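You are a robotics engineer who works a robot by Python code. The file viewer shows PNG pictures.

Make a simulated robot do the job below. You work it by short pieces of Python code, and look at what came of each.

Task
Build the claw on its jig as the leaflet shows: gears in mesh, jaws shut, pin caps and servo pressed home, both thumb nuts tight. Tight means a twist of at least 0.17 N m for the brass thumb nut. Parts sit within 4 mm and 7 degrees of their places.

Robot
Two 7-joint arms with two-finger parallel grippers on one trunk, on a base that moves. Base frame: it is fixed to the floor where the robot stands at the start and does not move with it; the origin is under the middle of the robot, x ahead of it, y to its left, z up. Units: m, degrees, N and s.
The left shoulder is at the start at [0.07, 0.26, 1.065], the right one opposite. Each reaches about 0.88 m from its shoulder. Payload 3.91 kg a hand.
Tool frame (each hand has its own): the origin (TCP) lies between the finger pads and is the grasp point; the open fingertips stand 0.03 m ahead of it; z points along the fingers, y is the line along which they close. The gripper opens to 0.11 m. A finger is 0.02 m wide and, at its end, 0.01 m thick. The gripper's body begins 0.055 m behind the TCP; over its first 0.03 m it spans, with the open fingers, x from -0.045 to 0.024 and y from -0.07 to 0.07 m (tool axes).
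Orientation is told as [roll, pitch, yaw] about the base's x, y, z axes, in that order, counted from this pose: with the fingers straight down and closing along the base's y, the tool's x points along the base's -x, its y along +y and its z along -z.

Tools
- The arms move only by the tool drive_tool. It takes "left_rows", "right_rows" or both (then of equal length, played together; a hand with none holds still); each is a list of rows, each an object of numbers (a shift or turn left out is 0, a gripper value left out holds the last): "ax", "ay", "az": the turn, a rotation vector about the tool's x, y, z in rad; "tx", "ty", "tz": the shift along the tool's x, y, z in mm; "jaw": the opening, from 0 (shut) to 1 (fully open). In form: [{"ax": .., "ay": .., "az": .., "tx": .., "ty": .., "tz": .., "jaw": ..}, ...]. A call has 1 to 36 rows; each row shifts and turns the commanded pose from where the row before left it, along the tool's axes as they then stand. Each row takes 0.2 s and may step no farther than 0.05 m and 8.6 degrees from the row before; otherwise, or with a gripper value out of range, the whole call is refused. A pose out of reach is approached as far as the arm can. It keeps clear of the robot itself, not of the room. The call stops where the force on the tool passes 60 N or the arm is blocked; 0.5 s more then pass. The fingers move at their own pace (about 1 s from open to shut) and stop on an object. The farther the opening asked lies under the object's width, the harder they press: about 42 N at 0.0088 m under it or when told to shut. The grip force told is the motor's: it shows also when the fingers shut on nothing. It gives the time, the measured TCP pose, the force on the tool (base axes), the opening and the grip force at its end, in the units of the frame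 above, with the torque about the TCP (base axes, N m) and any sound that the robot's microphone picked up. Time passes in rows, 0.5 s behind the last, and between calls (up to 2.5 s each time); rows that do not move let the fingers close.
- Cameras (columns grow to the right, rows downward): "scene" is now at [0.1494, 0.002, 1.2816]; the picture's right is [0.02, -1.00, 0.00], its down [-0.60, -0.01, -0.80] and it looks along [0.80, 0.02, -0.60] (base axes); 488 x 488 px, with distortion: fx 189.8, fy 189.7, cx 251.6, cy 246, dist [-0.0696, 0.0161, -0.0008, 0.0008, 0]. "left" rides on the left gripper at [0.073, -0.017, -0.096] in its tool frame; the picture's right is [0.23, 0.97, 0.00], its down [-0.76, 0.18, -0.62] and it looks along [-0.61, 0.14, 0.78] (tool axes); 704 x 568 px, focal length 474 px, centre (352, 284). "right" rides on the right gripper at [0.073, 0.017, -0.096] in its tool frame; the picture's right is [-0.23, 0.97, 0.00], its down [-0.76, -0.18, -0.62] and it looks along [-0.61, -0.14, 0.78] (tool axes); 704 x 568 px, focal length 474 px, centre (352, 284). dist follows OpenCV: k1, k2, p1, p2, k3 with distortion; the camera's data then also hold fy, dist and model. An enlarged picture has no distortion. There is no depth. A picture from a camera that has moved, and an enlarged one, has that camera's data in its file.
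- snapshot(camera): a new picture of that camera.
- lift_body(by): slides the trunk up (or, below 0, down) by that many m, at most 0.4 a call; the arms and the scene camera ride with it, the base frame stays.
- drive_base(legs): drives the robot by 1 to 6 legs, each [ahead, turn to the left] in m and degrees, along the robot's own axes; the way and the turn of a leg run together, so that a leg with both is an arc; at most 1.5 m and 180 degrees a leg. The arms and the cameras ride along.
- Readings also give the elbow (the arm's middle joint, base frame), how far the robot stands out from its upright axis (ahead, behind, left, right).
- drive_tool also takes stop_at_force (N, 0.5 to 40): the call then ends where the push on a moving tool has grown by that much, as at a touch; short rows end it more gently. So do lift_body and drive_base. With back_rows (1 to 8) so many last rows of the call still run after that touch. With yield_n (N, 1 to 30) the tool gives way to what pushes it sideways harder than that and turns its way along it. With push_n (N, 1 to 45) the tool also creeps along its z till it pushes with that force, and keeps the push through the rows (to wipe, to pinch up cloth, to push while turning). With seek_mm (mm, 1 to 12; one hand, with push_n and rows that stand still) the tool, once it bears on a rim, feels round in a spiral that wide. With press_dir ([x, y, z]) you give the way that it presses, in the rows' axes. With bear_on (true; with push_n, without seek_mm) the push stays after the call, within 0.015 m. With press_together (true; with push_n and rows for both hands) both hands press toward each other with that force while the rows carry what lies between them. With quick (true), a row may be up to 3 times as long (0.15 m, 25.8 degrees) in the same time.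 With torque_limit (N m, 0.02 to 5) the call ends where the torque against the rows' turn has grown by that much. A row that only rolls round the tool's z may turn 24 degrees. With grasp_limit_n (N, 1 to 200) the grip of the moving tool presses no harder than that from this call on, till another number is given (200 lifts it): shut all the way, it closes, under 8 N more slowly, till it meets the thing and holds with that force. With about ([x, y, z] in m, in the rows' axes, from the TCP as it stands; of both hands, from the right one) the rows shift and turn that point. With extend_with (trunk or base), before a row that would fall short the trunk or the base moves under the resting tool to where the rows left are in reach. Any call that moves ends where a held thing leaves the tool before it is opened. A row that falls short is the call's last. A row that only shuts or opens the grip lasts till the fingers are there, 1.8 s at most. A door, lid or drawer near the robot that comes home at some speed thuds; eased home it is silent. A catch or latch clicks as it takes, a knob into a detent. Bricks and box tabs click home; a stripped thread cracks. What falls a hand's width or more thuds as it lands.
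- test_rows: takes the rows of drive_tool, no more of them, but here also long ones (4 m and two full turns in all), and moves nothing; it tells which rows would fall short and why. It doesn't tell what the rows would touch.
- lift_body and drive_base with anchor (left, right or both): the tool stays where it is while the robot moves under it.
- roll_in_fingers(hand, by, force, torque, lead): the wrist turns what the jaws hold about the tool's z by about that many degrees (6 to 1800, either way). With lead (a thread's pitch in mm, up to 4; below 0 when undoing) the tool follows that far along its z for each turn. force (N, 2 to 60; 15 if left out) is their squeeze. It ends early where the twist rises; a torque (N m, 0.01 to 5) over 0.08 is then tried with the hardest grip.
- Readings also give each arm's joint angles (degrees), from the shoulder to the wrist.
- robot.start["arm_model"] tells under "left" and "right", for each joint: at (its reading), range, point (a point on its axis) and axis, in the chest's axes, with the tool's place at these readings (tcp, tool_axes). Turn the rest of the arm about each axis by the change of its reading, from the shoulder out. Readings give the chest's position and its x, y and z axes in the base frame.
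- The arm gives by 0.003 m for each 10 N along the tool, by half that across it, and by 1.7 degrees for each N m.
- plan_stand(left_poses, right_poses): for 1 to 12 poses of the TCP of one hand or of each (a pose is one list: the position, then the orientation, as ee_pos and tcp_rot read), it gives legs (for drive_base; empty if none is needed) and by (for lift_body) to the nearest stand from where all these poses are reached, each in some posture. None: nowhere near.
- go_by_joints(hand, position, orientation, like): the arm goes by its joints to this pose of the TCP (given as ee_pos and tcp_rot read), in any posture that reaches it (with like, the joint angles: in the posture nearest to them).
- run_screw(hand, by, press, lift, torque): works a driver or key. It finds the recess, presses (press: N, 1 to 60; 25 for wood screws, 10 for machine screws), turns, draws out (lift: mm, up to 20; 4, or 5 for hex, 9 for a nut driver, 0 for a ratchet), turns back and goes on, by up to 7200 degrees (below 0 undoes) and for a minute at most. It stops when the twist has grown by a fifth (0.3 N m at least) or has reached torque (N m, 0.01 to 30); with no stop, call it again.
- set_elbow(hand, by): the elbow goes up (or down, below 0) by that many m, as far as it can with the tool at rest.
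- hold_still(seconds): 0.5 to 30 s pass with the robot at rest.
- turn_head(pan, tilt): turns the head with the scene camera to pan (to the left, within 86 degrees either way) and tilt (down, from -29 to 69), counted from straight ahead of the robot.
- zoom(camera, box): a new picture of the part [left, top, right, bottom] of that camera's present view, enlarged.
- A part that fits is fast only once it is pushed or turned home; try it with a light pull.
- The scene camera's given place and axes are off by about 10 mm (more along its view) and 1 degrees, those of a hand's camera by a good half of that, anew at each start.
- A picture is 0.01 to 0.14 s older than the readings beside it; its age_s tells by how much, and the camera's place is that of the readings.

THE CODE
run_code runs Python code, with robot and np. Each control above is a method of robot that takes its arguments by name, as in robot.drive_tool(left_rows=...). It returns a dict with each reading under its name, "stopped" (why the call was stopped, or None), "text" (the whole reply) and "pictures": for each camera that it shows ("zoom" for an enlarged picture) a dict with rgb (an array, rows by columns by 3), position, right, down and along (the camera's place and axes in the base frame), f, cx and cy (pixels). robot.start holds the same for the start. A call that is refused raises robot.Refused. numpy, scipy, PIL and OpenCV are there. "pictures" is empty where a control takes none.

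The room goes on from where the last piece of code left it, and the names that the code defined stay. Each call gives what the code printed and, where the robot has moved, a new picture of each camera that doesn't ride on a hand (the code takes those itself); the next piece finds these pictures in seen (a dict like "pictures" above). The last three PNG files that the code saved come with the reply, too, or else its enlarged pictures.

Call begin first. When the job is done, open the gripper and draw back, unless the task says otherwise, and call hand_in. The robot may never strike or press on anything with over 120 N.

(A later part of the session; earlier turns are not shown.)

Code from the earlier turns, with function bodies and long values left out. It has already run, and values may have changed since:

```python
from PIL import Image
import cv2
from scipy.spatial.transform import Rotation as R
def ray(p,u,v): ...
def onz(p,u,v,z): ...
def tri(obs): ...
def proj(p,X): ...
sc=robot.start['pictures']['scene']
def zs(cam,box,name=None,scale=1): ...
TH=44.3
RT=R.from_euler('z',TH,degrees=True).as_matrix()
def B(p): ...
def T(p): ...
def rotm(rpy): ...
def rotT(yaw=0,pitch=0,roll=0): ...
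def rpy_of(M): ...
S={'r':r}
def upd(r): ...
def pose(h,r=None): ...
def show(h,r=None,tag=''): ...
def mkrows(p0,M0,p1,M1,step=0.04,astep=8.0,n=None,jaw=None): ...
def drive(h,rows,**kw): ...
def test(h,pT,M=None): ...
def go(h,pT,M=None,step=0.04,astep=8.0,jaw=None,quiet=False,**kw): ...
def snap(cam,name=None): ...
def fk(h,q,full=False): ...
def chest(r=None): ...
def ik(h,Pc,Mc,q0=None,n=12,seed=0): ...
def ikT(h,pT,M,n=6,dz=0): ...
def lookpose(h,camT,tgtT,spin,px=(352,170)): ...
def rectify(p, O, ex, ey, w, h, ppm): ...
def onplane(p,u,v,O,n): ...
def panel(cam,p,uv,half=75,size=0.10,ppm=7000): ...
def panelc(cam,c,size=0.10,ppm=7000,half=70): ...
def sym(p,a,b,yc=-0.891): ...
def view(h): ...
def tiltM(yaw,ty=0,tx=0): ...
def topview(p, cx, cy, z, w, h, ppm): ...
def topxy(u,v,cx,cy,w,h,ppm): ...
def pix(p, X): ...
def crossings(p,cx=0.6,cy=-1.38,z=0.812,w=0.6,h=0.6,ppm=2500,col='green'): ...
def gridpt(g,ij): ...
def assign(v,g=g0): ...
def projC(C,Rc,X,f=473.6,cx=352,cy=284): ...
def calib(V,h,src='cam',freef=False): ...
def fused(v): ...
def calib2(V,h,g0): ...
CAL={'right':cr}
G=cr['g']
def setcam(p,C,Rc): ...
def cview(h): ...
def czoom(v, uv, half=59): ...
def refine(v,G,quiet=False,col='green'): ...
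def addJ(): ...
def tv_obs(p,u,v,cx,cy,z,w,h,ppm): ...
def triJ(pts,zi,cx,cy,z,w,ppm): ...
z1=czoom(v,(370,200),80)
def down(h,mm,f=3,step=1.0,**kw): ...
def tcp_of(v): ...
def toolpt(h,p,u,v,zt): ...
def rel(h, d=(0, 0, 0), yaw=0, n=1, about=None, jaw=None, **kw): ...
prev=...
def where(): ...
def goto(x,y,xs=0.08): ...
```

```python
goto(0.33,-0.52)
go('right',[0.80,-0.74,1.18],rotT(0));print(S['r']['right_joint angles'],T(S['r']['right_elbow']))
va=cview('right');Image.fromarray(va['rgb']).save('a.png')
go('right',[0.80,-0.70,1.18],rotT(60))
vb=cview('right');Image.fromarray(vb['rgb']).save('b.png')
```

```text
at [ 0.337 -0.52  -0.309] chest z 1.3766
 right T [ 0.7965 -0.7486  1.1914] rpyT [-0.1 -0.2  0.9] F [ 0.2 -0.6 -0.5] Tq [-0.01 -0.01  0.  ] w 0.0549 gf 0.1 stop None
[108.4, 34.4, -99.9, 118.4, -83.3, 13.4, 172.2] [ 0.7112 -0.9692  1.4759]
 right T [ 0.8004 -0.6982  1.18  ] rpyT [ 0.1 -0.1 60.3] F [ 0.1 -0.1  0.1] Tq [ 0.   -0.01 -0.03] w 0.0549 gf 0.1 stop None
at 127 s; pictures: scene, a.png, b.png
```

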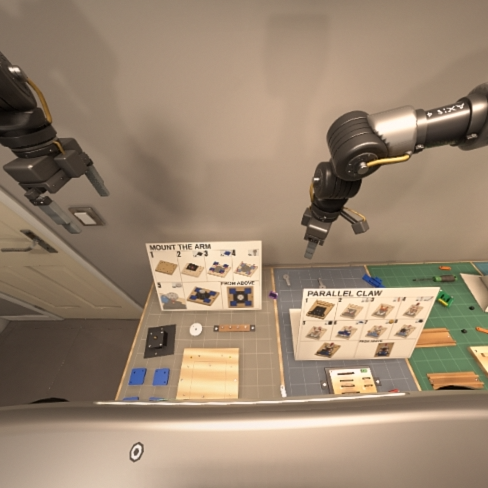

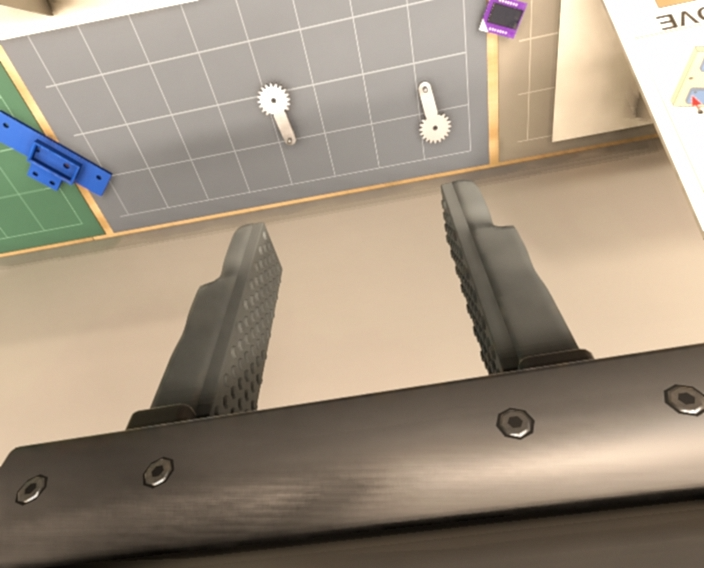

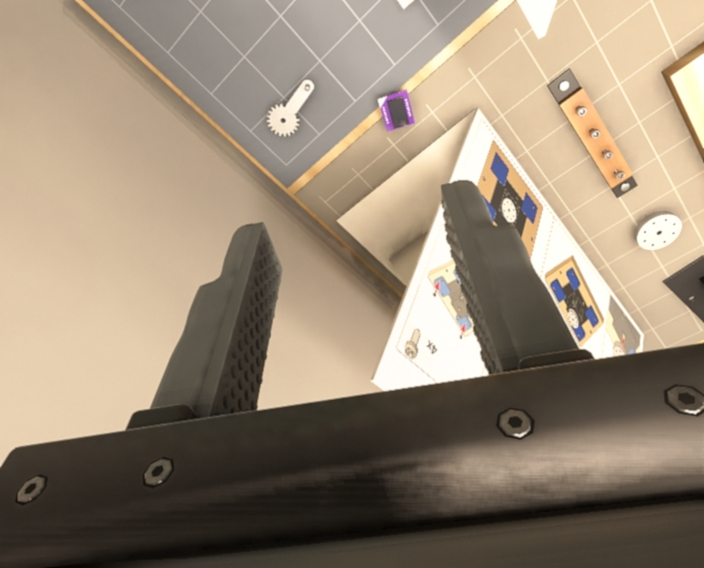

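```python
ZT=0.8018
for n,uv,z_ in [('g1',(435,128),.807),('g1pin',(425,89),.81),('g2',(273,100),.807),('g2pin',(291,142),.81),('cover',(53,163),.81),('far',(300,203),.80),('mountflapFR',(553,141),.803)]:
    print(n,T(onz(va,*uv,z_)))
print('g1',T(tri([(va,435,128),(vb,283,121)])[0]), 'mount BR',T(onz(vb,478,109,ZT)))
s=seen['scene']
print('mount TR',T(tri([(vb,372,381),(s,261,241)])[0]))
print('claw TL',T(onz(s,305,288,1.07)),'TR',T(onz(s,441,287,1.07)),'BL',T(onz(s,296,361,ZT)),'BR',T(onz(s,408,359,ZT)))
print('claw top from va', T(onz(va,100,18,1.07)),T(onz(va,100,18,ZT)))
```

```text
g1 [ 0.9083 -0.6849  0.807 ]
g1pin [ 0.8663 -0.6906  0.81  ]
g2 [ 0.8451 -0.84    0.807 ]
g2pin [ 0.8893 -0.8344  0.81  ]
cover [ 0.8564 -1.0913  0.81  ]
far [ 0.9655 -0.8477  0.8   ]
mountflapFR [ 0.951  -0.5632  0.803 ]
g1 [ 0.9031 -0.6863  0.82  ] mount BR [ 0.7581 -0.5585  0.8018]
mount TR [ 0.9165 -0.5566  1.0617]
claw TL [ 0.7287 -0.6785  1.07  ] TR [ 0.7224 -1.1043  1.07  ] BL [ 0.5768 -0.6798  0.8018] BR [ 0.5694 -1.0957  0.8018]
claw top from va [ 0.7284 -0.8415  1.07  ] [ 0.7428 -0.9722  0.8018]
at 127 s; pictures: none, as the robot has not moved
```

```python
go('right',[0.875,-0.836,1.17],rotT(7),jaw=0.3)
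print(test('right',[0.875,-0.836,0.835],rotT(7)))
go('right',[0.875,-0.836,0.98],rotT(7),step=0.02)
print(S['r']['right_joint angles'],T(S['r']['right_elbow']))
zs('scene',[270,170,450,350],'a.png',1.5)
v=cview('right');Image.fromarray(v['rgb']).save('b.png')
```

```text
right T [ 0.873  -0.8367  1.1713] rpyT [-0.2  0.2  6.8] F [0.4 0.2 0.2] Tq [ 0.01 -0.03 -0.02] w 0.0327 gf 0.1 stop None
every row is in reach
 right T [ 0.8773 -0.8351  0.9791] rpyT [ 0.1 -0.3  6.8] F [-0.4  0.1  0.3] Tq [ 0.01  0.01 -0.01] w 0.0327 gf 0.0 stop None
[92.4, 33.3, -124.8, 88.0, -56.2, 3.0, 137.8] [ 0.7302 -0.9678  1.3711]
at 132 s; pictures: scene, a.png, b.png
```

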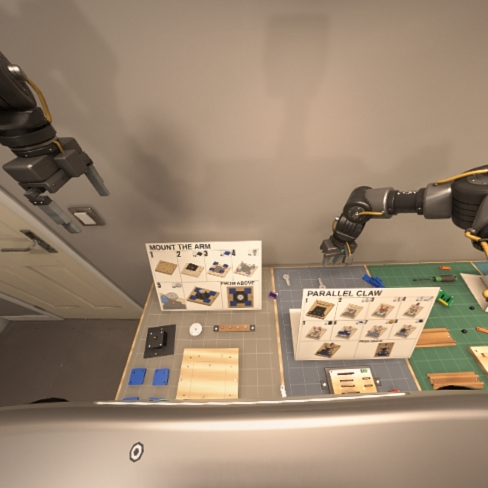

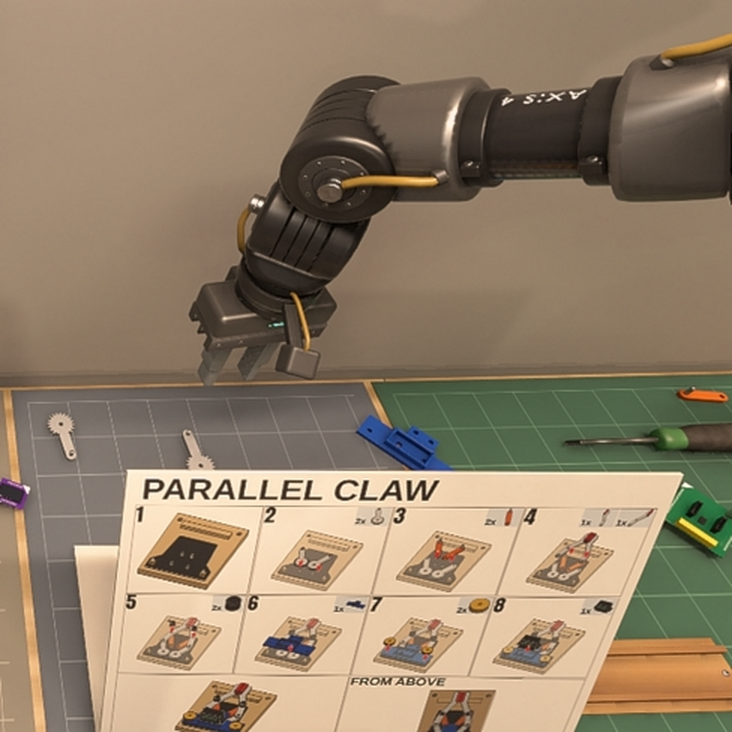

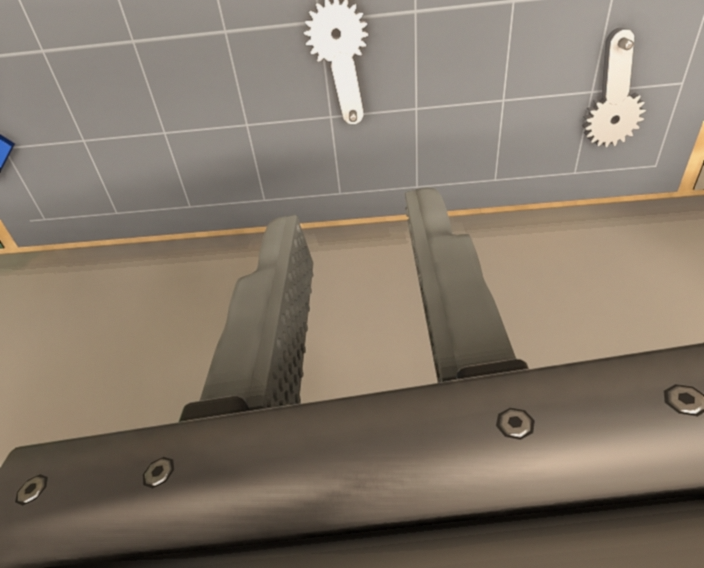

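```python
go('right',[0.875,-0.836,0.86],rotT(7),step=0.015)
print(S['r']['right_joint angles'],T(S['r']['right_elbow']))
v=cview('right');Image.fromarray(v['rgb']).save('b.png')
z1=czoom(v,proj(v,B([0.86,-0.838,0.807])),115)
def gridimg(im,cx,cy,w,h,ppm,stepmm=10):
    im=np.ascontiguousarray(im).copy()
    return im
Image.fromarray(topview(z1,0.86,-0.838,0.807,0.08,0.08,12000)).save('a.png')
```

```text
right T [ 0.8734 -0.8359  0.8611] rpyT [0.2 0.  6.9] F [ 0.1  0.  -0.4] Tq [ 0.   -0.01 -0.02] w 0.0327 gf 0.2 stop None
[76.6, 28.6, -123.4, 71.6, -48.5, 0.4, 129.5] [ 0.7295 -0.9413  1.2831]
at 134 s; pictures: scene, b.png, a.png
```

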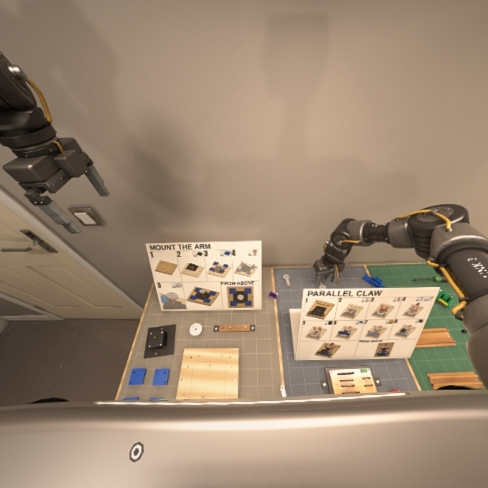

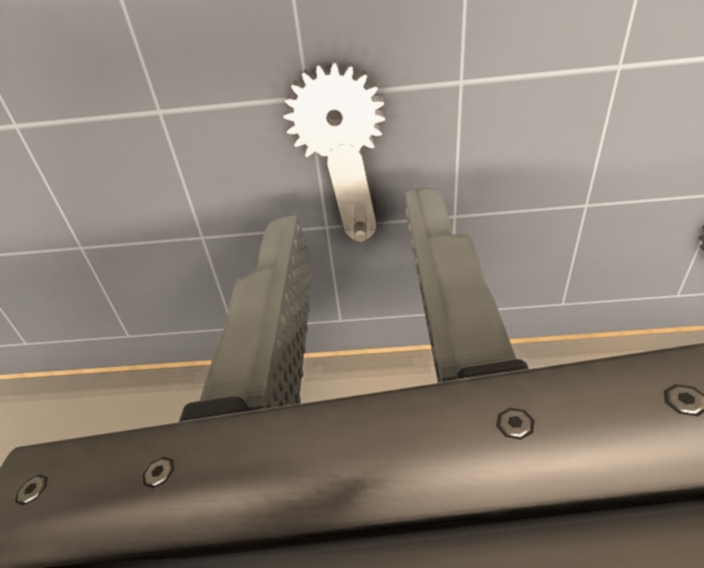

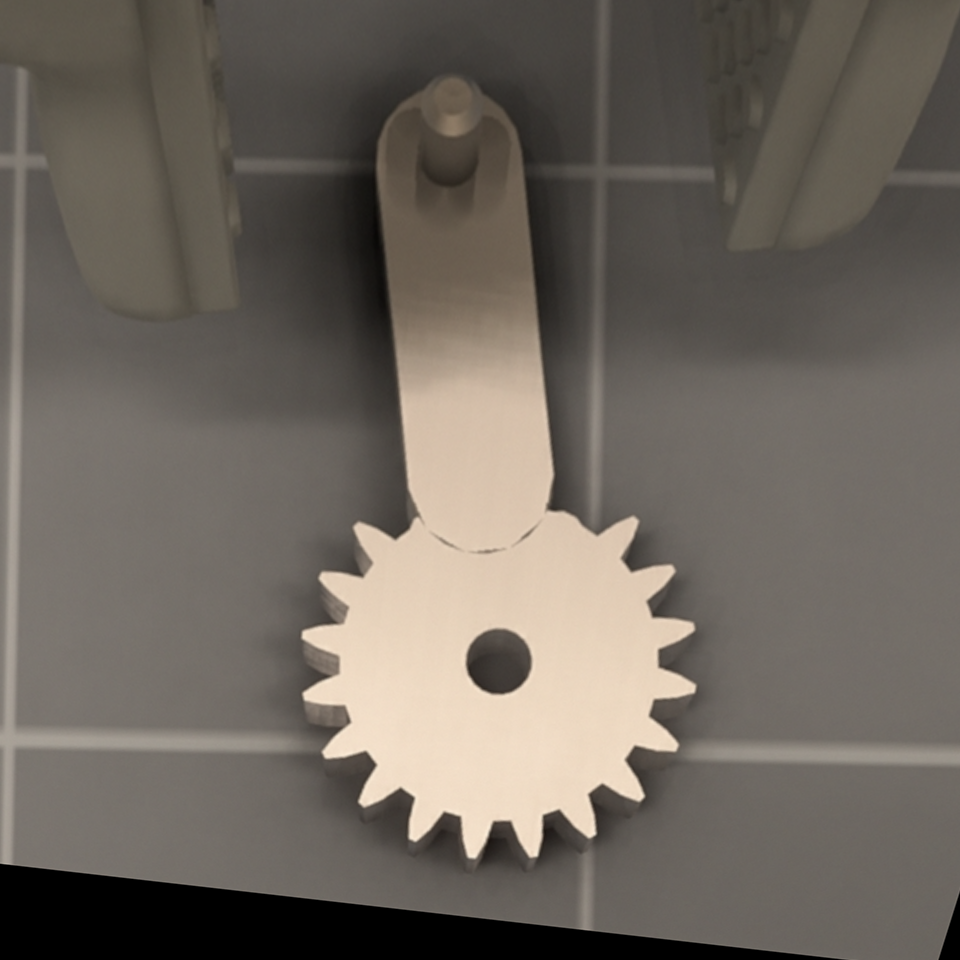

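```python
def settle(h,s=0.5): upd(robot.hold_still(seconds=s))
def cur(h):
    v=cview(h);return T(v['Pf']),v['Mf']
def yaw_of(M): return rpy_of(RT.T@M)[2]
def fine(h,pT,yaw=None,it=2,tol=0.0006):
    for i in range(it):
        p,M=cur(h);d=np.array(pT)-p;M1=M if yaw is None else rotT(yaw)
        if np.linalg.norm(d)<tol and R.from_matrix(M.T@M1).magnitude()<0.005: break
        drive(h,mkrows(B(p),M,B(pT),M1,0.02,6)+[{}])
    p,M=cur(h);print('fine',p,np.round(rpy_of(RT.T@M),2))
fine('right',[0.8738,-0.8367,0.838],5.7)
r=down('right',9,2.5,0.5)
rel('right',(0,0,0.7))
def jaw(h,j,n=3,**kw):
    r=upd(robot.drive_tool(**{h+'_rows':[dict(jaw=float(j))]+[{}]*n},**kw));show(h);return r
jaw('right',0.0,grasp_limit_n=25)
v=cview('right');Image.fromarray(v['rgb']).save('b.png');print(T(v['Pf']))
```

```text
fine [ 0.8738 -0.835   0.8393] [ 0.24 -0.1   5.42]
 right T [ 0.8745 -0.8364  0.8321] rpyT [ 0.2 -0.1  5.4] F [1.  0.9 0.6] Tq [ 0.01  0.01 -0.03] w 0.0327 gf 0.0 stop stopped in row 16 (right hand): the force on the tool changed by as much as was asked; the commanded pose now lies on the row's line, as far along as the tool got
 right T [ 0.8733 -0.8366  0.833 ] rpyT [ 0.2 -0.1  5.4] F [ 0.2 -0.8 -0.5] Tq [-0.04 -0.02  0.01] w 0.0109 gf 21.2 stop None
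[ 0.8735 -0.8365  0.8328]
at 143 s; pictures: scene, b.png
```

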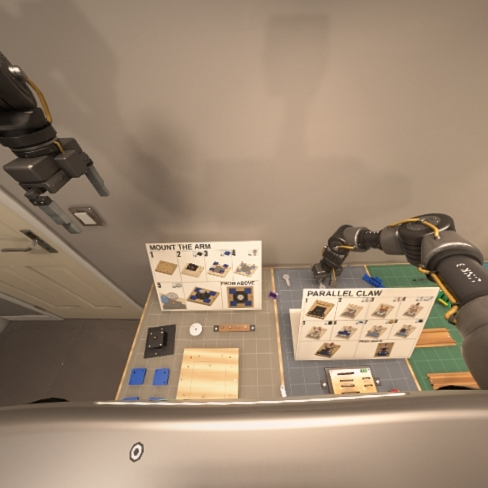

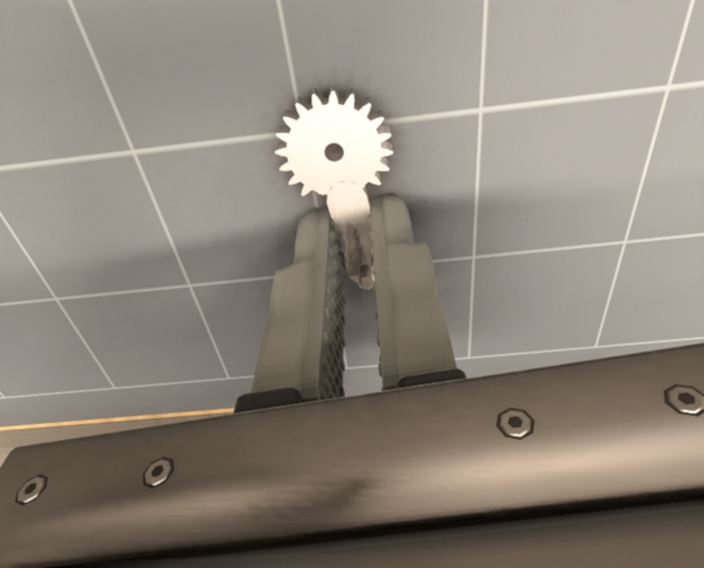

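```python
def toolview(p,h,cx,cy,zt,w,ppm):
    # picture in the tool frame: up = -x(tool), right = -y(tool)
    q=dict(p);q['position']=CAL[h]['p'];q['right'],q['down'],q['along']=CAL[h]['R'].T
    return rectify(q,np.array([cx-w/2,cy+w/2,zt]),np.array([0,-1.,0]),np.array([1.,0,0]),w,w,ppm)
def toolxy(u,v,cx,cy,w,ppm): return np.array([cx-w/2+v/ppm,cy+w/2-u/ppm])
def toolpix(h,X):
    d=(np.array(X)-CAL[h]['p'])@CAL[h]['R'];return np.array([352+473.6*d[0]/d[2],284+473.6*d[1]/d[2]])
z0=czoom(v,toolpix('right',[0.012,0,0.025]),120)
rel('right',(0,0,30),n=5);
v=cview('right');z1=czoom(v,toolpix('right',[0.012,0,0.025]),120)
Image.fromarray(np.hstack([toolview(z_,'right',0.012,0,0.025,0.075,9000) for z_ in (z0,z1)])).save('a.png')
go('right',[0.86,-0.836,1.20],rotT(15),step=0.025)
```

```text
right T [ 0.8593 -0.837   1.198 ] rpyT [ 0.1  0.  15.2] F [0.5 0.6 0.1] Tq [0.02 0.02 0.02] w 0.0108 gf 25.1 stop None
at 148 s; pictures: scene, a.png
```

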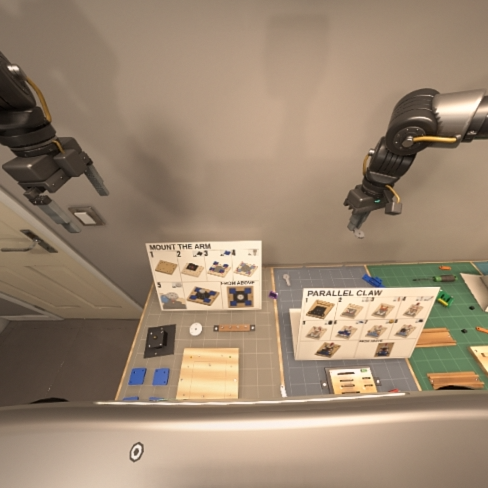

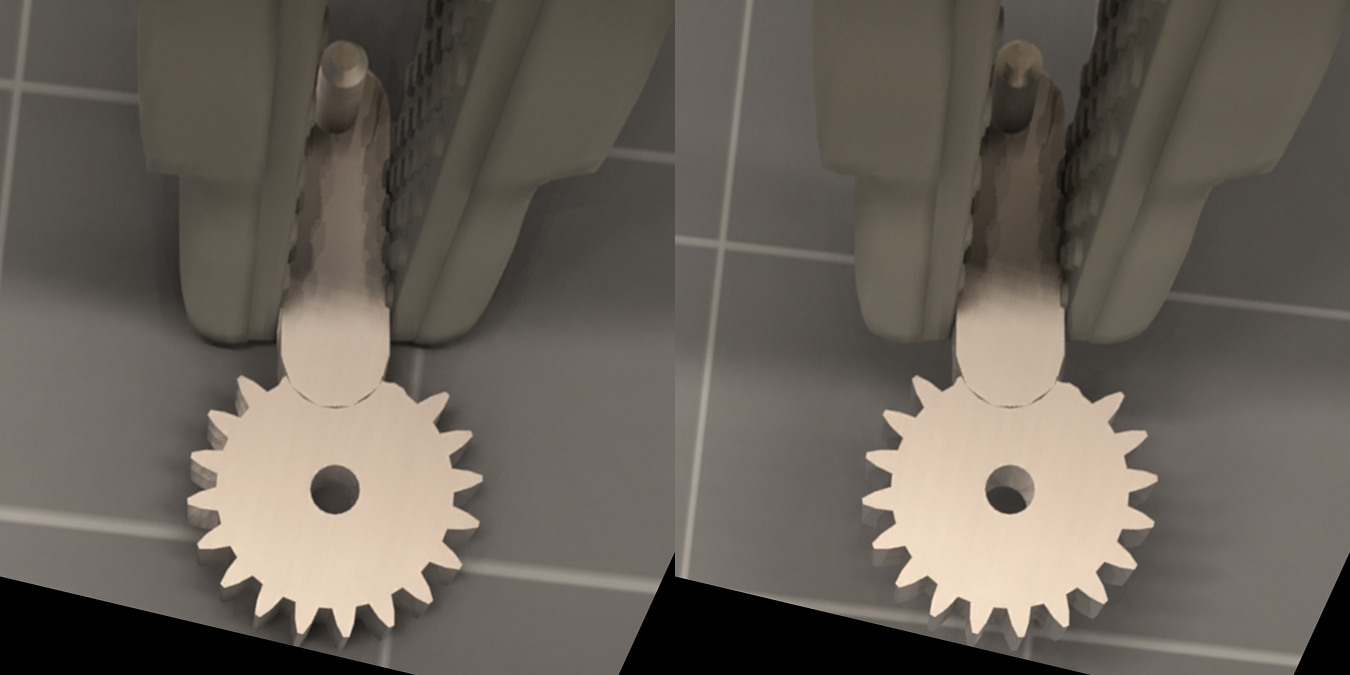

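```python
go('right',[0.80,-0.86,1.28],rotT(15))
goto(0.06,-0.92)
upd(robot.lift_body(by=1.29-chest()[0][2]))
upd(robot.turn_head(pan=-35,tilt=45))
JO=np.array([0.43315,-1.39135]);JA=-1.0   # jig origin (between gear pins), jig yaw
ZP=0.8216
def Jp(x,y,z=0): # mm in the jig frame -> table frame
    c,s=np.cos(np.radians(JA)),np.sin(np.radians(JA));return np.array([JO[0]+(c*x-s*y)/1000,JO[1]+(s*x+c*y)/1000,ZP+z/1000])
for n,p in [('gL',(0,15.25)),('gR',(0,-15.25)),('lL',(30,9)),('lR',(30,-9)),('sL',(-8,48)),('sR',(-8,-48))]: print(n,Jp(*p))
def tcp_for(ptT,pt_tool,yaw): return np.array(ptT)-T(rotT(yaw)@np.array(pt_tool))
hole=[0.0288,0.0003,0.031]
go('right',[0.48,-1.36,1.15],rotT(25))
go('right',tcp_for(Jp(0,15.25,40),hole,JA+27),rotT(JA+27));print(S['r']['right_joint angles'])
settle('right');v=refine(cview('right'),G);Image.fromarray(v['rgb']).save('a.png')
```

```text
right T [ 0.8007 -0.86    1.2817] rpyT [ 0.   0.  15.2] F [-0.3 -0.6  0.2] Tq [-0.    0.01 -0.03] w 0.0108 gf 25.4 stop None
at [ 0.066 -0.92   0.975] chest z 1.3783
gL [ 0.4334 -1.3761  0.8216]
gR [ 0.4329 -1.4066  0.8216]
lL [ 0.4633 -1.3829  0.8216]
lR [ 0.463  -1.4009  0.8216]
sL [ 0.426  -1.3432  0.8216]
sR [ 0.4243 -1.4392  0.8216]
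 right T [ 0.4815 -1.3631  1.1479] rpyT [ 0.2 -0.1 25. ] F [-0.   0.1 -0.4] Tq [ 0.01 -0.02  0.02] w 0.0108 gf 24.8 stop None
 right T [ 0.4567 -1.3636  0.8948] rpyT [-0.2  0.  25.9] F [-0.6 -0.2 -1. ] Tq [-0.01 -0.    0.01] w 0.0108 gf 25.5 stop None
[93.1, 66.1, -124.1, 114.6, -60.9, -11.4, 110.2]
grid n 7 shift mm [ 0.74  0.03 -0.11] rot [ 0.04  0.03 -0.07] res 0.04
at 169 s; pictures: scene, a.png
```

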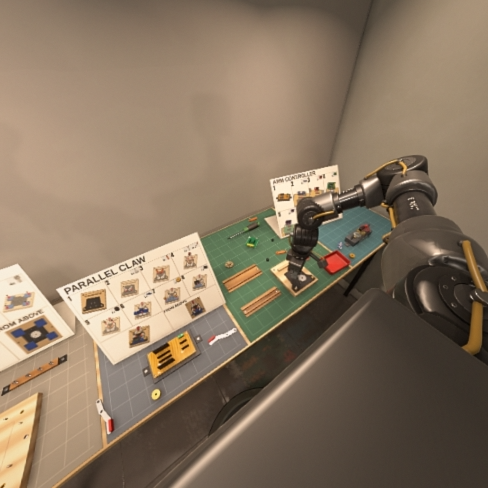

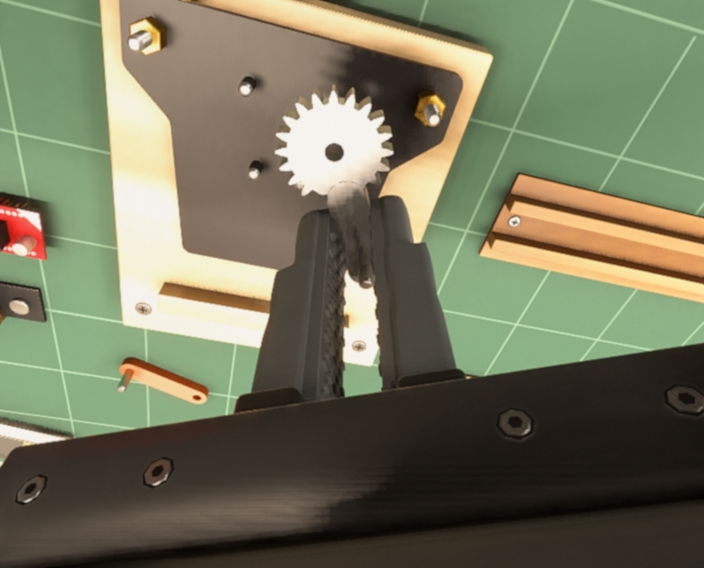

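```python
def gpose(h='right',quiet=True):
    v=refine(cview(h),G,quiet);p,M=tcp_of(v);return p,M,v
def align(pt_tool,target,yaw,it=4,tol=0.00035,h='right',ztol=0.0008,level=True):
    for i in range(it+1):
        p,M,v=gpose(h);e=np.array(target)-(p+T(M@pt_tool));M1=rotT(yaw)
        ang=np.degrees(R.from_matrix(M.T@M1).magnitude())
        if (np.linalg.norm(e[:2])<tol and abs(e[2])<ztol and ang<0.4) or i==it: break
        if ang<0.3: M1=M
        drive(h,mkrows(B(p),M,B(target)-M1@pt_tool,M1,0.02,6)+[{},{}])
    print('aligned it',i,'err mm',np.round(e*1000,2),'rpy',np.round(rpy_of(RT.T@M),2),'grid n',len(v.get('ij',[])))
    return v
def mark(im,uv,r=0,col=(255,0,0)):
    if r: cv2.circle(im,(int(round(uv[0]*16)),int(round(uv[1]*16))),int(r*16),col,1,cv2.LINE_AA,4)
    cv2.drawMarker(im,(int(round(uv[0])),int(round(uv[1]))),col,cv2.MARKER_CROSS,9,1)
hole=np.array([0.0288,0.0003,0.031])
v=align(hole,Jp(0,15.25,25),JA+40)
v=align(hole,Jp(0,15.25,10.5),JA+40)
z1=czoom(v,toolpix('right',[0.028,0,0.03]),130);im=np.ascontiguousarray(z1['rgb']).copy()
for p in [(0,15.25,8.6),(0,-15.25,8.6),(30,9,8.6),(30,-9,8.6),(-8,48,16.4)]: mark(im,proj(z1,B(Jp(*p)))-0.5)
Image.fromarray(im).resize((1056,852),Image.LANCZOS).save('a.png')
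```

```text
aligned it 4 err mm [-0.16  0.45 -0.14] rpy [-0.05  0.22 39.08] grid n 5
aligned it 4 err mm [-0.28 -0.46  0.46] rpy [-0.05  0.19 39.07] grid n 3
at 175 s; pictures: scene, a.png
```

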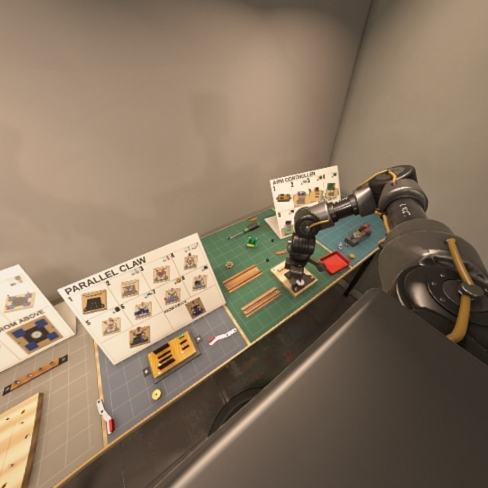

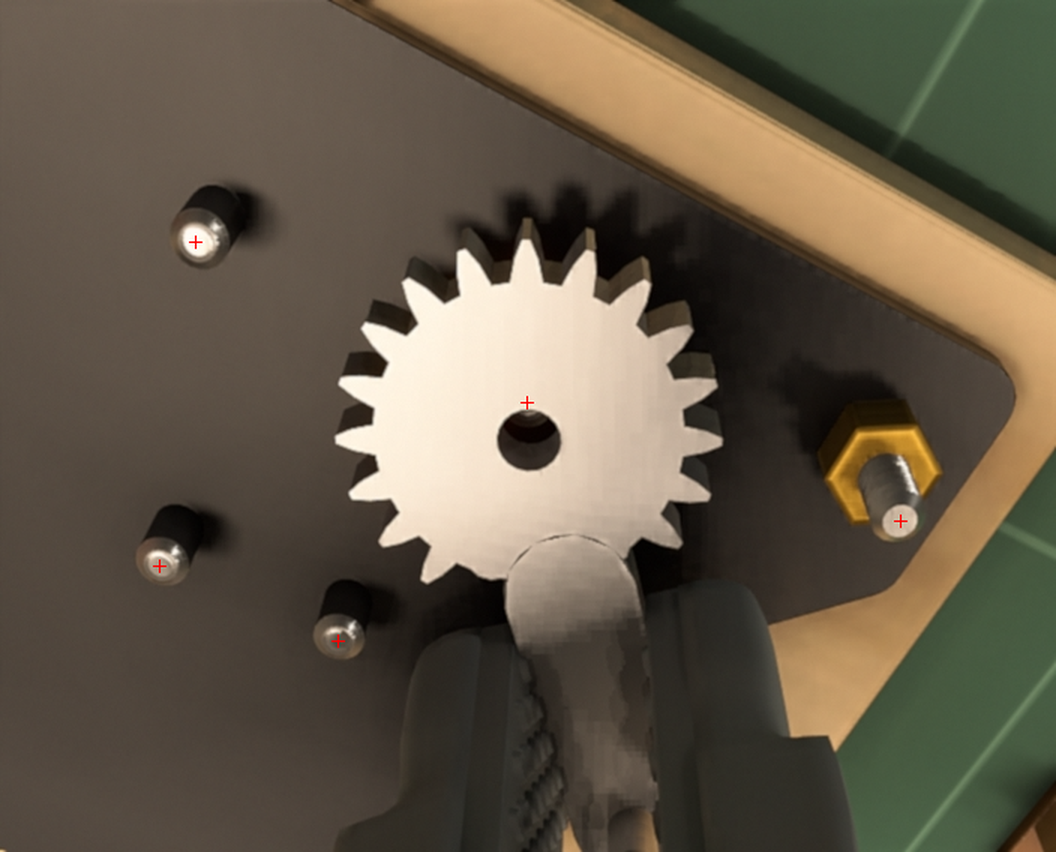

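```python
def status(pt_tool,target,h='right'):
    p,M,v=gpose(h);q=p+T(M@pt_tool);print('point - target mm',np.round((q-np.array(target))*1000,2),'rpy',np.round(rpy_of(RT.T@M),2));return v
def zshow(v,X,half=130,name='a.png',h='right',s=1.3):
    z1=czoom(v,toolpix(h,X),half);Image.fromarray(z1['rgb']).resize((int(704*s),int(568*s)),Image.LANCZOS).save(name);return z1
r=down('right',11,4,0.5)
v=status(hole,Jp(0,15.25,0));z1=zshow(v,[0.028,0,0.03])
```

```text
right T [ 0.4567 -1.3589  0.8536] rpyT [-0.1  0.1 39.1] F [-0.2  0.1 -0.5] Tq [-0.01 -0.02  0.01] w 0.0108 gf 25.0 stop stopped in row 22 (right hand): the force on the tool changed by as much as was asked; the commanded pose now lies on the row's line, as far along as the tool got
point - target mm [ 0.49 -0.08  0.42] rpy [-0.08  0.15 39.09]
at 180 s; pictures: scene, a.png
```

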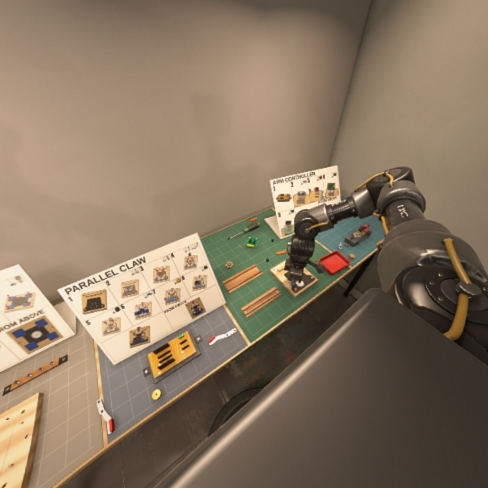

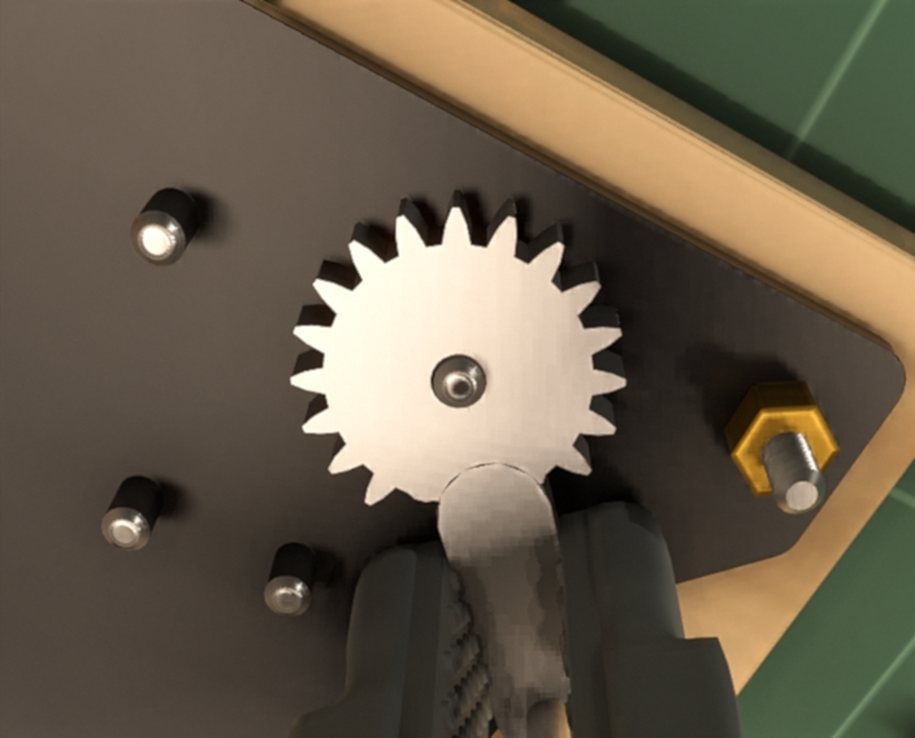

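```python
jaw('right',0.16)
rel('right',(0,0,25),n=5)
p,M,v=gpose();z1=czoom(v,proj(v,B(Jp(15,25,6))),120)
def jigview(p,x,y,z,w,ppm,h=None):
    h=h or w;c,s=np.cos(np.radians(JA)),np.sin(np.radians(JA))
    return rectify(p,B(Jp(x+h/2,y+w/2,z)),B([s,-c,0]),B([-c,-s,0]),w/1000,h/1000,ppm*1000)
Image.fromarray(jigview(z1,15,20,6,80,10)).save('a.png')
def up_travel():
    p,M=pose('right');p=T(p);x0,y0,_=where()
    go('right',[p[0],p[1],1.0],quiet=True)
    upd(robot.lift_body(by=1.38-chest()[0][2]))
    go('right',[x0+0.47,y0-0.34,1.25],rotT(15))
up_travel()
upd(robot.turn_head(pan=0,tilt=50))
goto(0.33,-0.44)
```

```text
right T [ 0.4561 -1.3571  0.8534] rpyT [-0.2  0.1 39.1] F [-0.3 -0.1  0. ] Tq [-0.01 -0.01 -0.03] w 0.0175 gf 0.1 stop None
 right T [ 0.5356 -1.262   1.2522] rpyT [-0.4  0.1 14.8] F [ 0.4 -1.4  0.3] Tq [-0.01 -0.01  0.01] w 0.0175 gf 0.2 stop None
at [ 0.33  -0.442 -0.305] chest z 1.3823
at 203 s; pictures: scene, a.png
```

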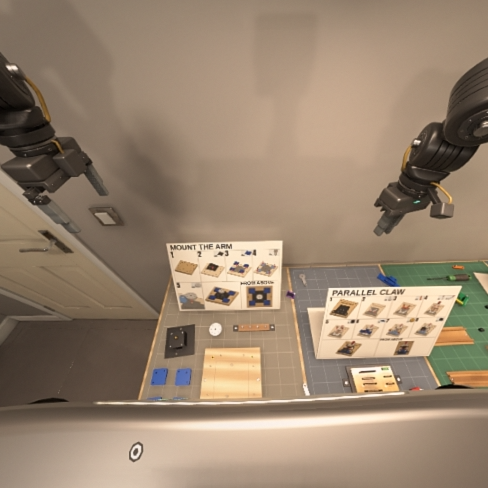

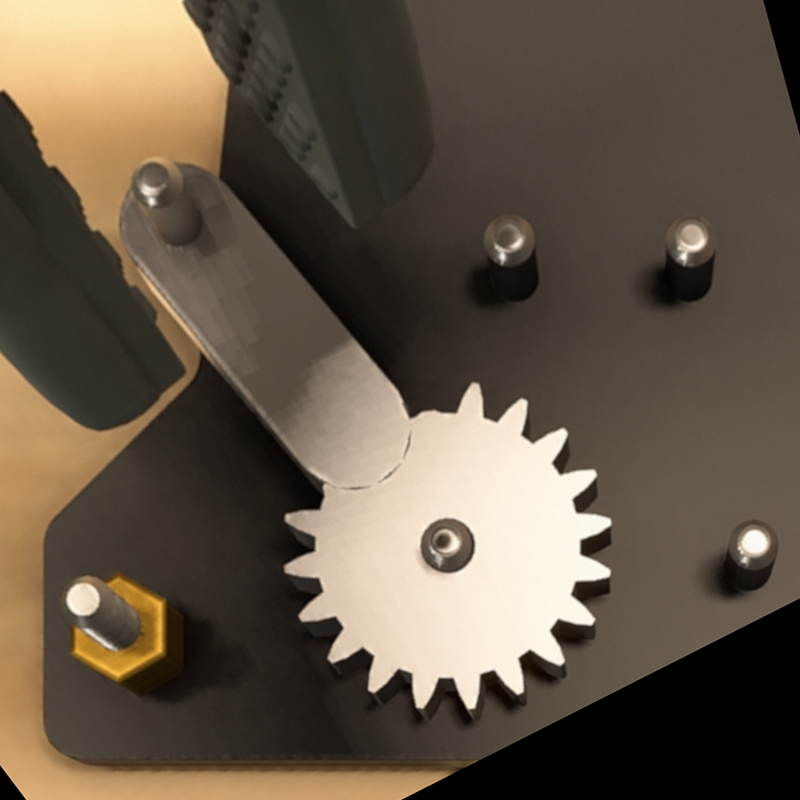

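```python
go('right',[0.879,-0.72,1.20],rotT(12),jaw=0.3)
go('right',[0.879,-0.689,1.15],rotT(12))
print(test('right',[0.879,-0.689,0.835],rotT(7)))
go('right',[0.879,-0.689,0.98],rotT(7),step=0.02)
zs('scene',[250,170,430,350],'b.png',1.3)
go('right',[0.879,-0.689,0.86],rotT(7),step=0.015);settle('right')
print(S['r']['right_joint angles'],T(S['r']['right_elbow']))
v=cview('right')
z1=czoom(v,proj(v,B([0.89,-0.688,0.808])),115)
Image.fromarray(topview(z1,0.89,-0.688,0.8078,0.08,0.08,10000)).save('a.png')
```

```text
right T [ 0.881  -0.7178  1.1994] rpyT [ 0.3  0.2 11.9] F [ 1.1 -0.5 -0.3] Tq [0. 0. 0.] w 0.0334 gf 0.2 stop None
 right T [ 0.879  -0.6898  1.1509] rpyT [ 0.  -0.3 12.1] F [ 0.4 -1.3  0.2] Tq [ 0.01 -0.02 -0.03] w 0.0334 gf 0.0 stop None
every row is in reach
 right T [ 0.8778 -0.6908  0.9783] rpyT [-0.2  0.1  7. ] F [ 0.6  0.1 -0.1] Tq [ 0.04  0.02 -0.02] w 0.0334 gf 0.0 stop None
 right T [ 0.8786 -0.6893  0.8594] rpyT [-0.2  0.1  7. ] F [-1.5 -0.1 -0.9] Tq [-0.02  0.01 -0.02] w 0.0334 gf 0.1 stop None
[75.3, 20.3, -122.3, 69.1, -50.5, -0.7, 135.3] [ 0.7462 -0.8122  1.2765]
at 210 s; pictures: scene, b.png, a.png
```

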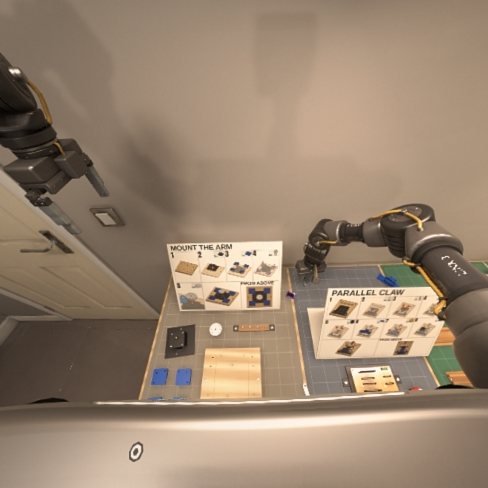

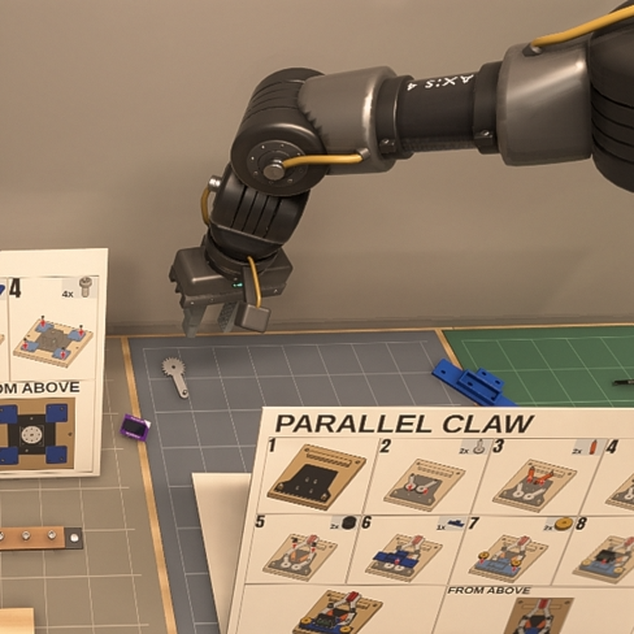

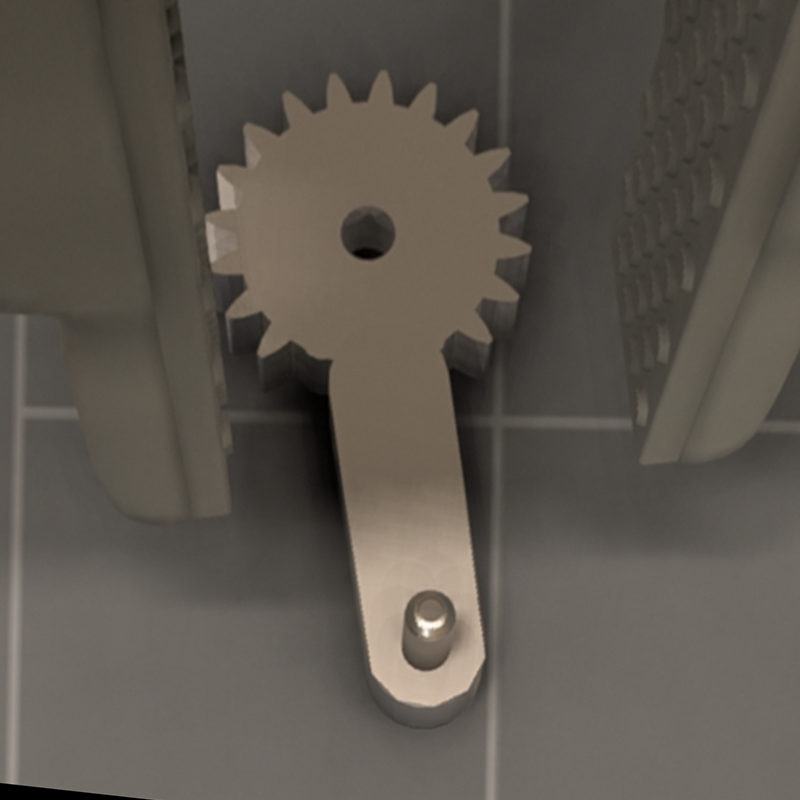

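```python
def pick(pT,yaw,force=25,ztouch=0.832,lift=0.6,h='right'):
    fine(h,[pT[0],pT[1],ztouch+0.007],yaw)
    r=down(h,10,2.5,0.5)
    p,M=cur(h)
    if abs(p[2]-ztouch)>0.002: print('unexpected touch height',p);return False
    rel(h,(0,0,lift));jaw(h,0.0,grasp_limit_n=force);print('gripped at',cur(h)[0]);return True
a=topxy(368,233,0.89,-0.688,0.08,0.08,10000);b=topxy(426,646,0.89,-0.688,0.08,0.08,10000);d=(a-b)/np.linalg.norm(a-b);yw=np.degrees(np.arctan2(d[1],d[0]));print(a,b,yw)
if pick(a-d*0.030,yw):
    rel('right',(0,0,30),n=5)
    v=cview('right');Image.fromarray(v['rgb']).save('a.png')
    go('right',[0.87,-0.70,1.20],rotT(15),step=0.025)
    go('right',[0.80,-0.78,1.28],rotT(15))
    goto(0.06,-0.88)
    upd(robot.lift_body(by=1.32-chest()[0][2]))
    upd(robot.turn_head(pan=-35,tilt=45));show('right')
```

```text
[ 0.9067 -0.6848] [ 0.8654 -0.6906] 7.994100420167439
fine [ 0.8766 -0.6897  0.838 ] [0.22 0.07 8.1 ]
 right T [ 0.8763 -0.6897  0.8325] rpyT [0.2 0.  8.1] F [ 0.2 -0.8  1. ] Tq [-0.02  0.01 -0.03] w 0.0334 gf 0.5 stop stopped in row 18 (right hand): the force on the tool changed by as much as was asked; the commanded pose now lies on the row's line, as far along as the tool got
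 right T [ 0.8767 -0.6887  0.8322] rpyT [ 0.2 -0.1  8.1] F [ 0.   0.  -0.6] Tq [-0.01 -0.06 -0.01] w 0.0111 gf 21.2 stop None
gripped at [ 0.8766 -0.6885  0.832 ]
 right T [ 0.869  -0.6985  1.2002] rpyT [-0.  -0.1 15.2] F [-0.3 -0.3  0.8] Tq [-0.01  0.02  0.  ] w 0.011 gf 24.3 stop None
 right T [ 0.8003 -0.7801  1.2798] rpyT [-0.1  0.1 15.1] F [ 0.2 -0.4 -1.2] Tq [ 0.01 -0.03 -0.03] w 0.011 gf 24.5 stop None
at [ 0.056 -0.881 -0.892] chest z 1.3836
 right T [ 0.5207 -1.2231  1.2161] rpyT [ 0.   0.  14.5] F [-0.3 -0.   0.4] Tq [ 0.   -0.03  0.01] w 0.011 gf 24.7 stop None
at 240 s; pictures: scene, a.png
```

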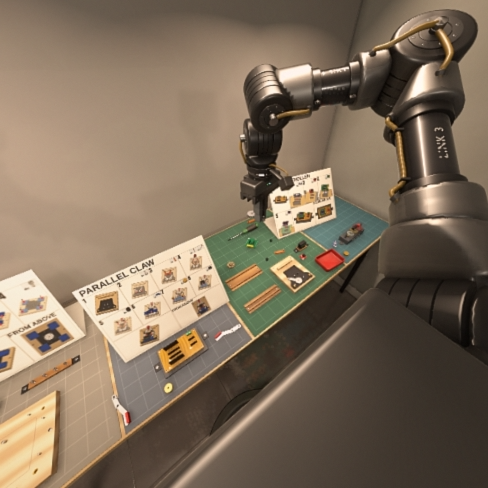

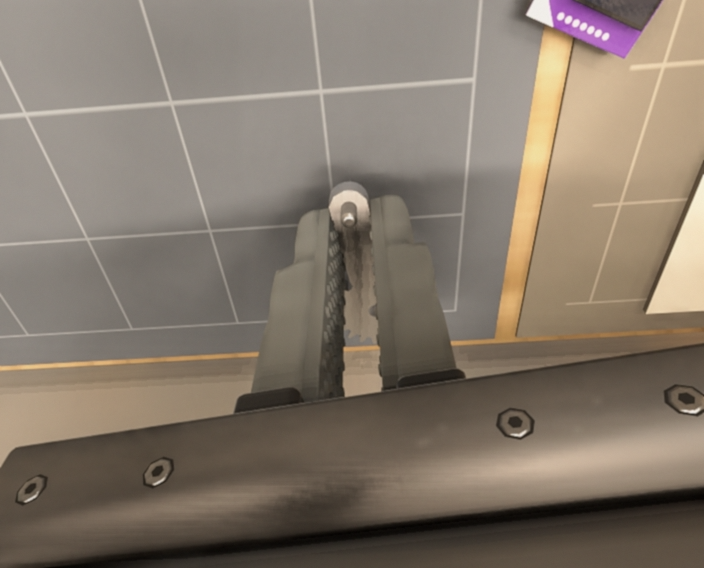

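```python
def goy(pT,yaw,h='right',**kw):
    # go with the yaw unwrapped along the wrist's own range
    p0,M0=pose(h);y0=yaw_of(M0);j7=S['r'][h+'_joint angles'][6]
    y0=y0+360*np.round(((120-j7)-y0)/360)
    n=int(np.ceil(abs(yaw-y0)/100)) or 1
    for i in range(1,n+1):
        r=go(h,T(p0)+(np.array(pT)-T(p0))*i/n,rotT(y0+(yaw-y0)*i/n),quiet=(i<n),**kw)
        if r['stopped']: break
    return r
goy([0.55,-1.36,1.05],40)
goy([0.68,-1.385,0.90],180)
go('right',[0.695,-1.385,0.84],rotT(180),step=0.02)
down('right',10,3,0.5)
jaw('right',0.25)
rel('right',(0,0,45),n=4)
goy([0.695,-1.385,0.87],0);settle('right')
p,M,v=gpose(quiet=False)
z1=czoom(v,proj(v,B([0.68,-1.385,0.808])),115)
Image.fromarray(topview(z1,0.68,-1.385,0.8078,0.08,0.08,10000)).save('a.png')
```

```text
right T [ 0.55   -1.3605  1.0501] rpyT [-0.1  0.  40. ] F [-0.3 -0.9  0. ] Tq [-0.01  0.03 -0.02] w 0.011 gf 24.7 stop None
 right T [ 0.6802 -1.3856  0.8998] rpyT [  -0.1    0.  -179.9] F [ 0.8  0.  -0.1] Tq [-0.03 -0.    0.  ] w 0.011 gf 24.8 stop None
 right T [ 0.6886 -1.3831  0.8607] rpyT [   0.1    0.3 -180. ] F [-0.4  0.1 -0.5] Tq [-0.01 -0.04  0.02] w 0.011 gf 24.6 stop None
 right T [ 0.6864 -1.3809  0.8521] rpyT [  -0.4    0.6 -180. ] F [-0.1  0.5 -0.2] Tq [-0.01  0.01 -0.02] w 0.011 gf 24.3 stop None
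 right T [ 0.6866 -1.3809  0.8519] rpyT [  -0.4    0.5 -180. ] F [-0.3 -1.   0.3] Tq [ 0.02  0.01 -0.05] w 0.0279 gf 0.2 stop None
 right T [ 0.6934 -1.3822  0.8752] rpyT [ 0.  -0.1 29.8] F [-0.5  1.1  0.7] Tq [ 0.04  0.01 -0.01] w 0.0279 gf 0.0 stop None
grid n 13 shift mm [-0.93 -0.83 -0.37] rot [-0.01  0.01 -0.1 ] res 0.02
at 261 s; pictures: scene, a.png
```

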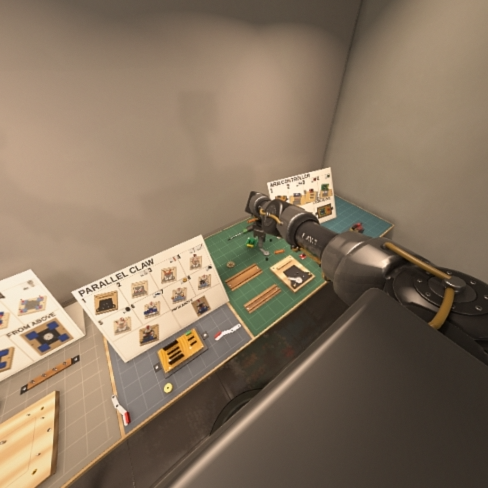

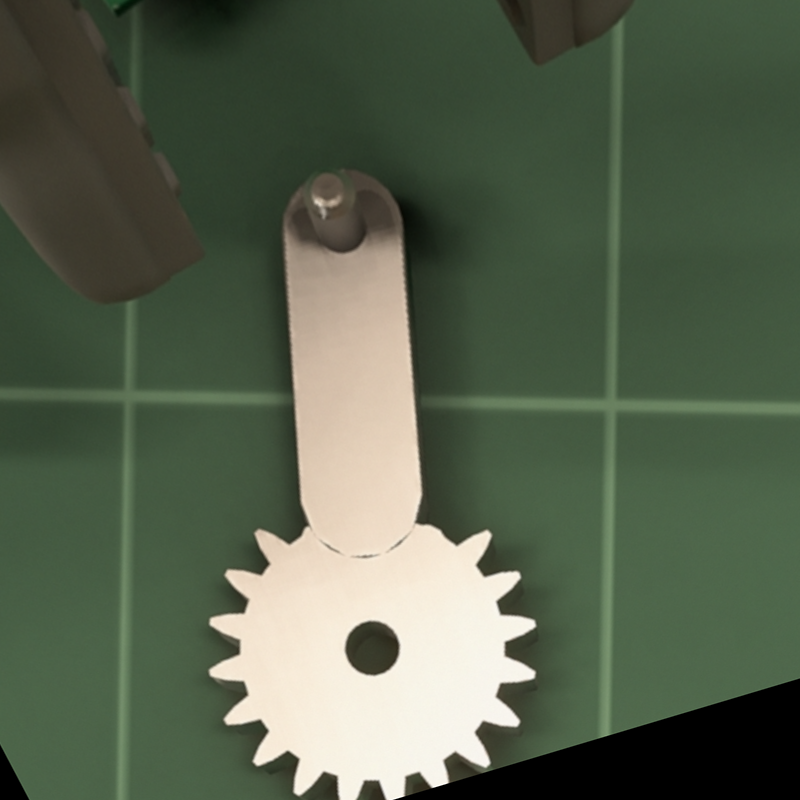

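```python
print(S['r']['text']);print(where(),chest()[0])
print(test('right',[0.684,-1.383,0.832],rotT(4)))
for dz in [0,-0.05,-0.1]:
    print(dz,[(round(m),np.round(q)) for m,q,e in ikT('right',[0.684,-1.383,0.832],rotT(4),n=1,dz=dz)])
```

```text
clock: 261.1
left_ee_pos: [0.7506, -0.0344, 1.2963]
left_tcp_rot: [-0.1, 0.2, -47.0]
left_wrist_force: [0.3, -0.6, 0.4]
left_mean force: [-0.46, 0.08, 0.13]
left_torque: [0.0, 0.02, -0.02]
left_width: 0.1099
left_finger_force: 0.1
left_joint angles: [147.9, 39.5, -130.4, 111.2, -77.3, 39.2, 59.9]
left_elbow: [0.5027, -0.0676, 1.566]
right_ee_pos: [1.4615, -0.5047, 0.8751]
right_tcp_rot: [0.1, -0.2, 74.4]
right_wrist_force: [-0.3, 0.1, 0.4]
right_mean force: [0.04, -0.03, -0.1]
right_torque: [0.04, 0.0, -0.01]
right_width: 0.0279
right_finger_force: 0.1
right_joint angles: [74.4, 19.8, -146.8, 14.2, -44.7, 50.2, 83.8]
right_elbow: [1.2092, -0.5763, 1.1958]
trunk travel left (down, up): [-0.83, 0.11]
robot x, y, heading: [0.6549, -0.5896, 43.2]
stands out: [0.697, 0.284, 0.564, 0.552]
chest position: [0.6547, -0.5922, 1.3181]
chest axes: [[0.7269, 0.6867, -0.0001], [-0.6867, 0.7269, 0.0001], [0.0002, 0.0, 1.0]]
head pan, tilt: [-35.1, 45.0]
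(np.float64(0.05496250072359429), np.float64(-0.8810857242710319), np.float64(-0.928940103755032)) [ 0.6547 -0.5922  1.3181]
right hand would fall short: row 3 (row 3: joint 3 at its end (1 is at the shoulder); short by 0.012 m and 7.0 degrees; another posture of the arm reaches the last pose; with extend_with the robot looks for a place from which the rows are in reach)
0 []
-0.05 [(10, array([  78.,   24., -137.,   24.,  -51.,   39.,  104.]))]
-0.1 [(21, array([  84.,   28., -126.,   30.,  -63.,   29.,   96.]))]
at 261 s; pictures: scene
```

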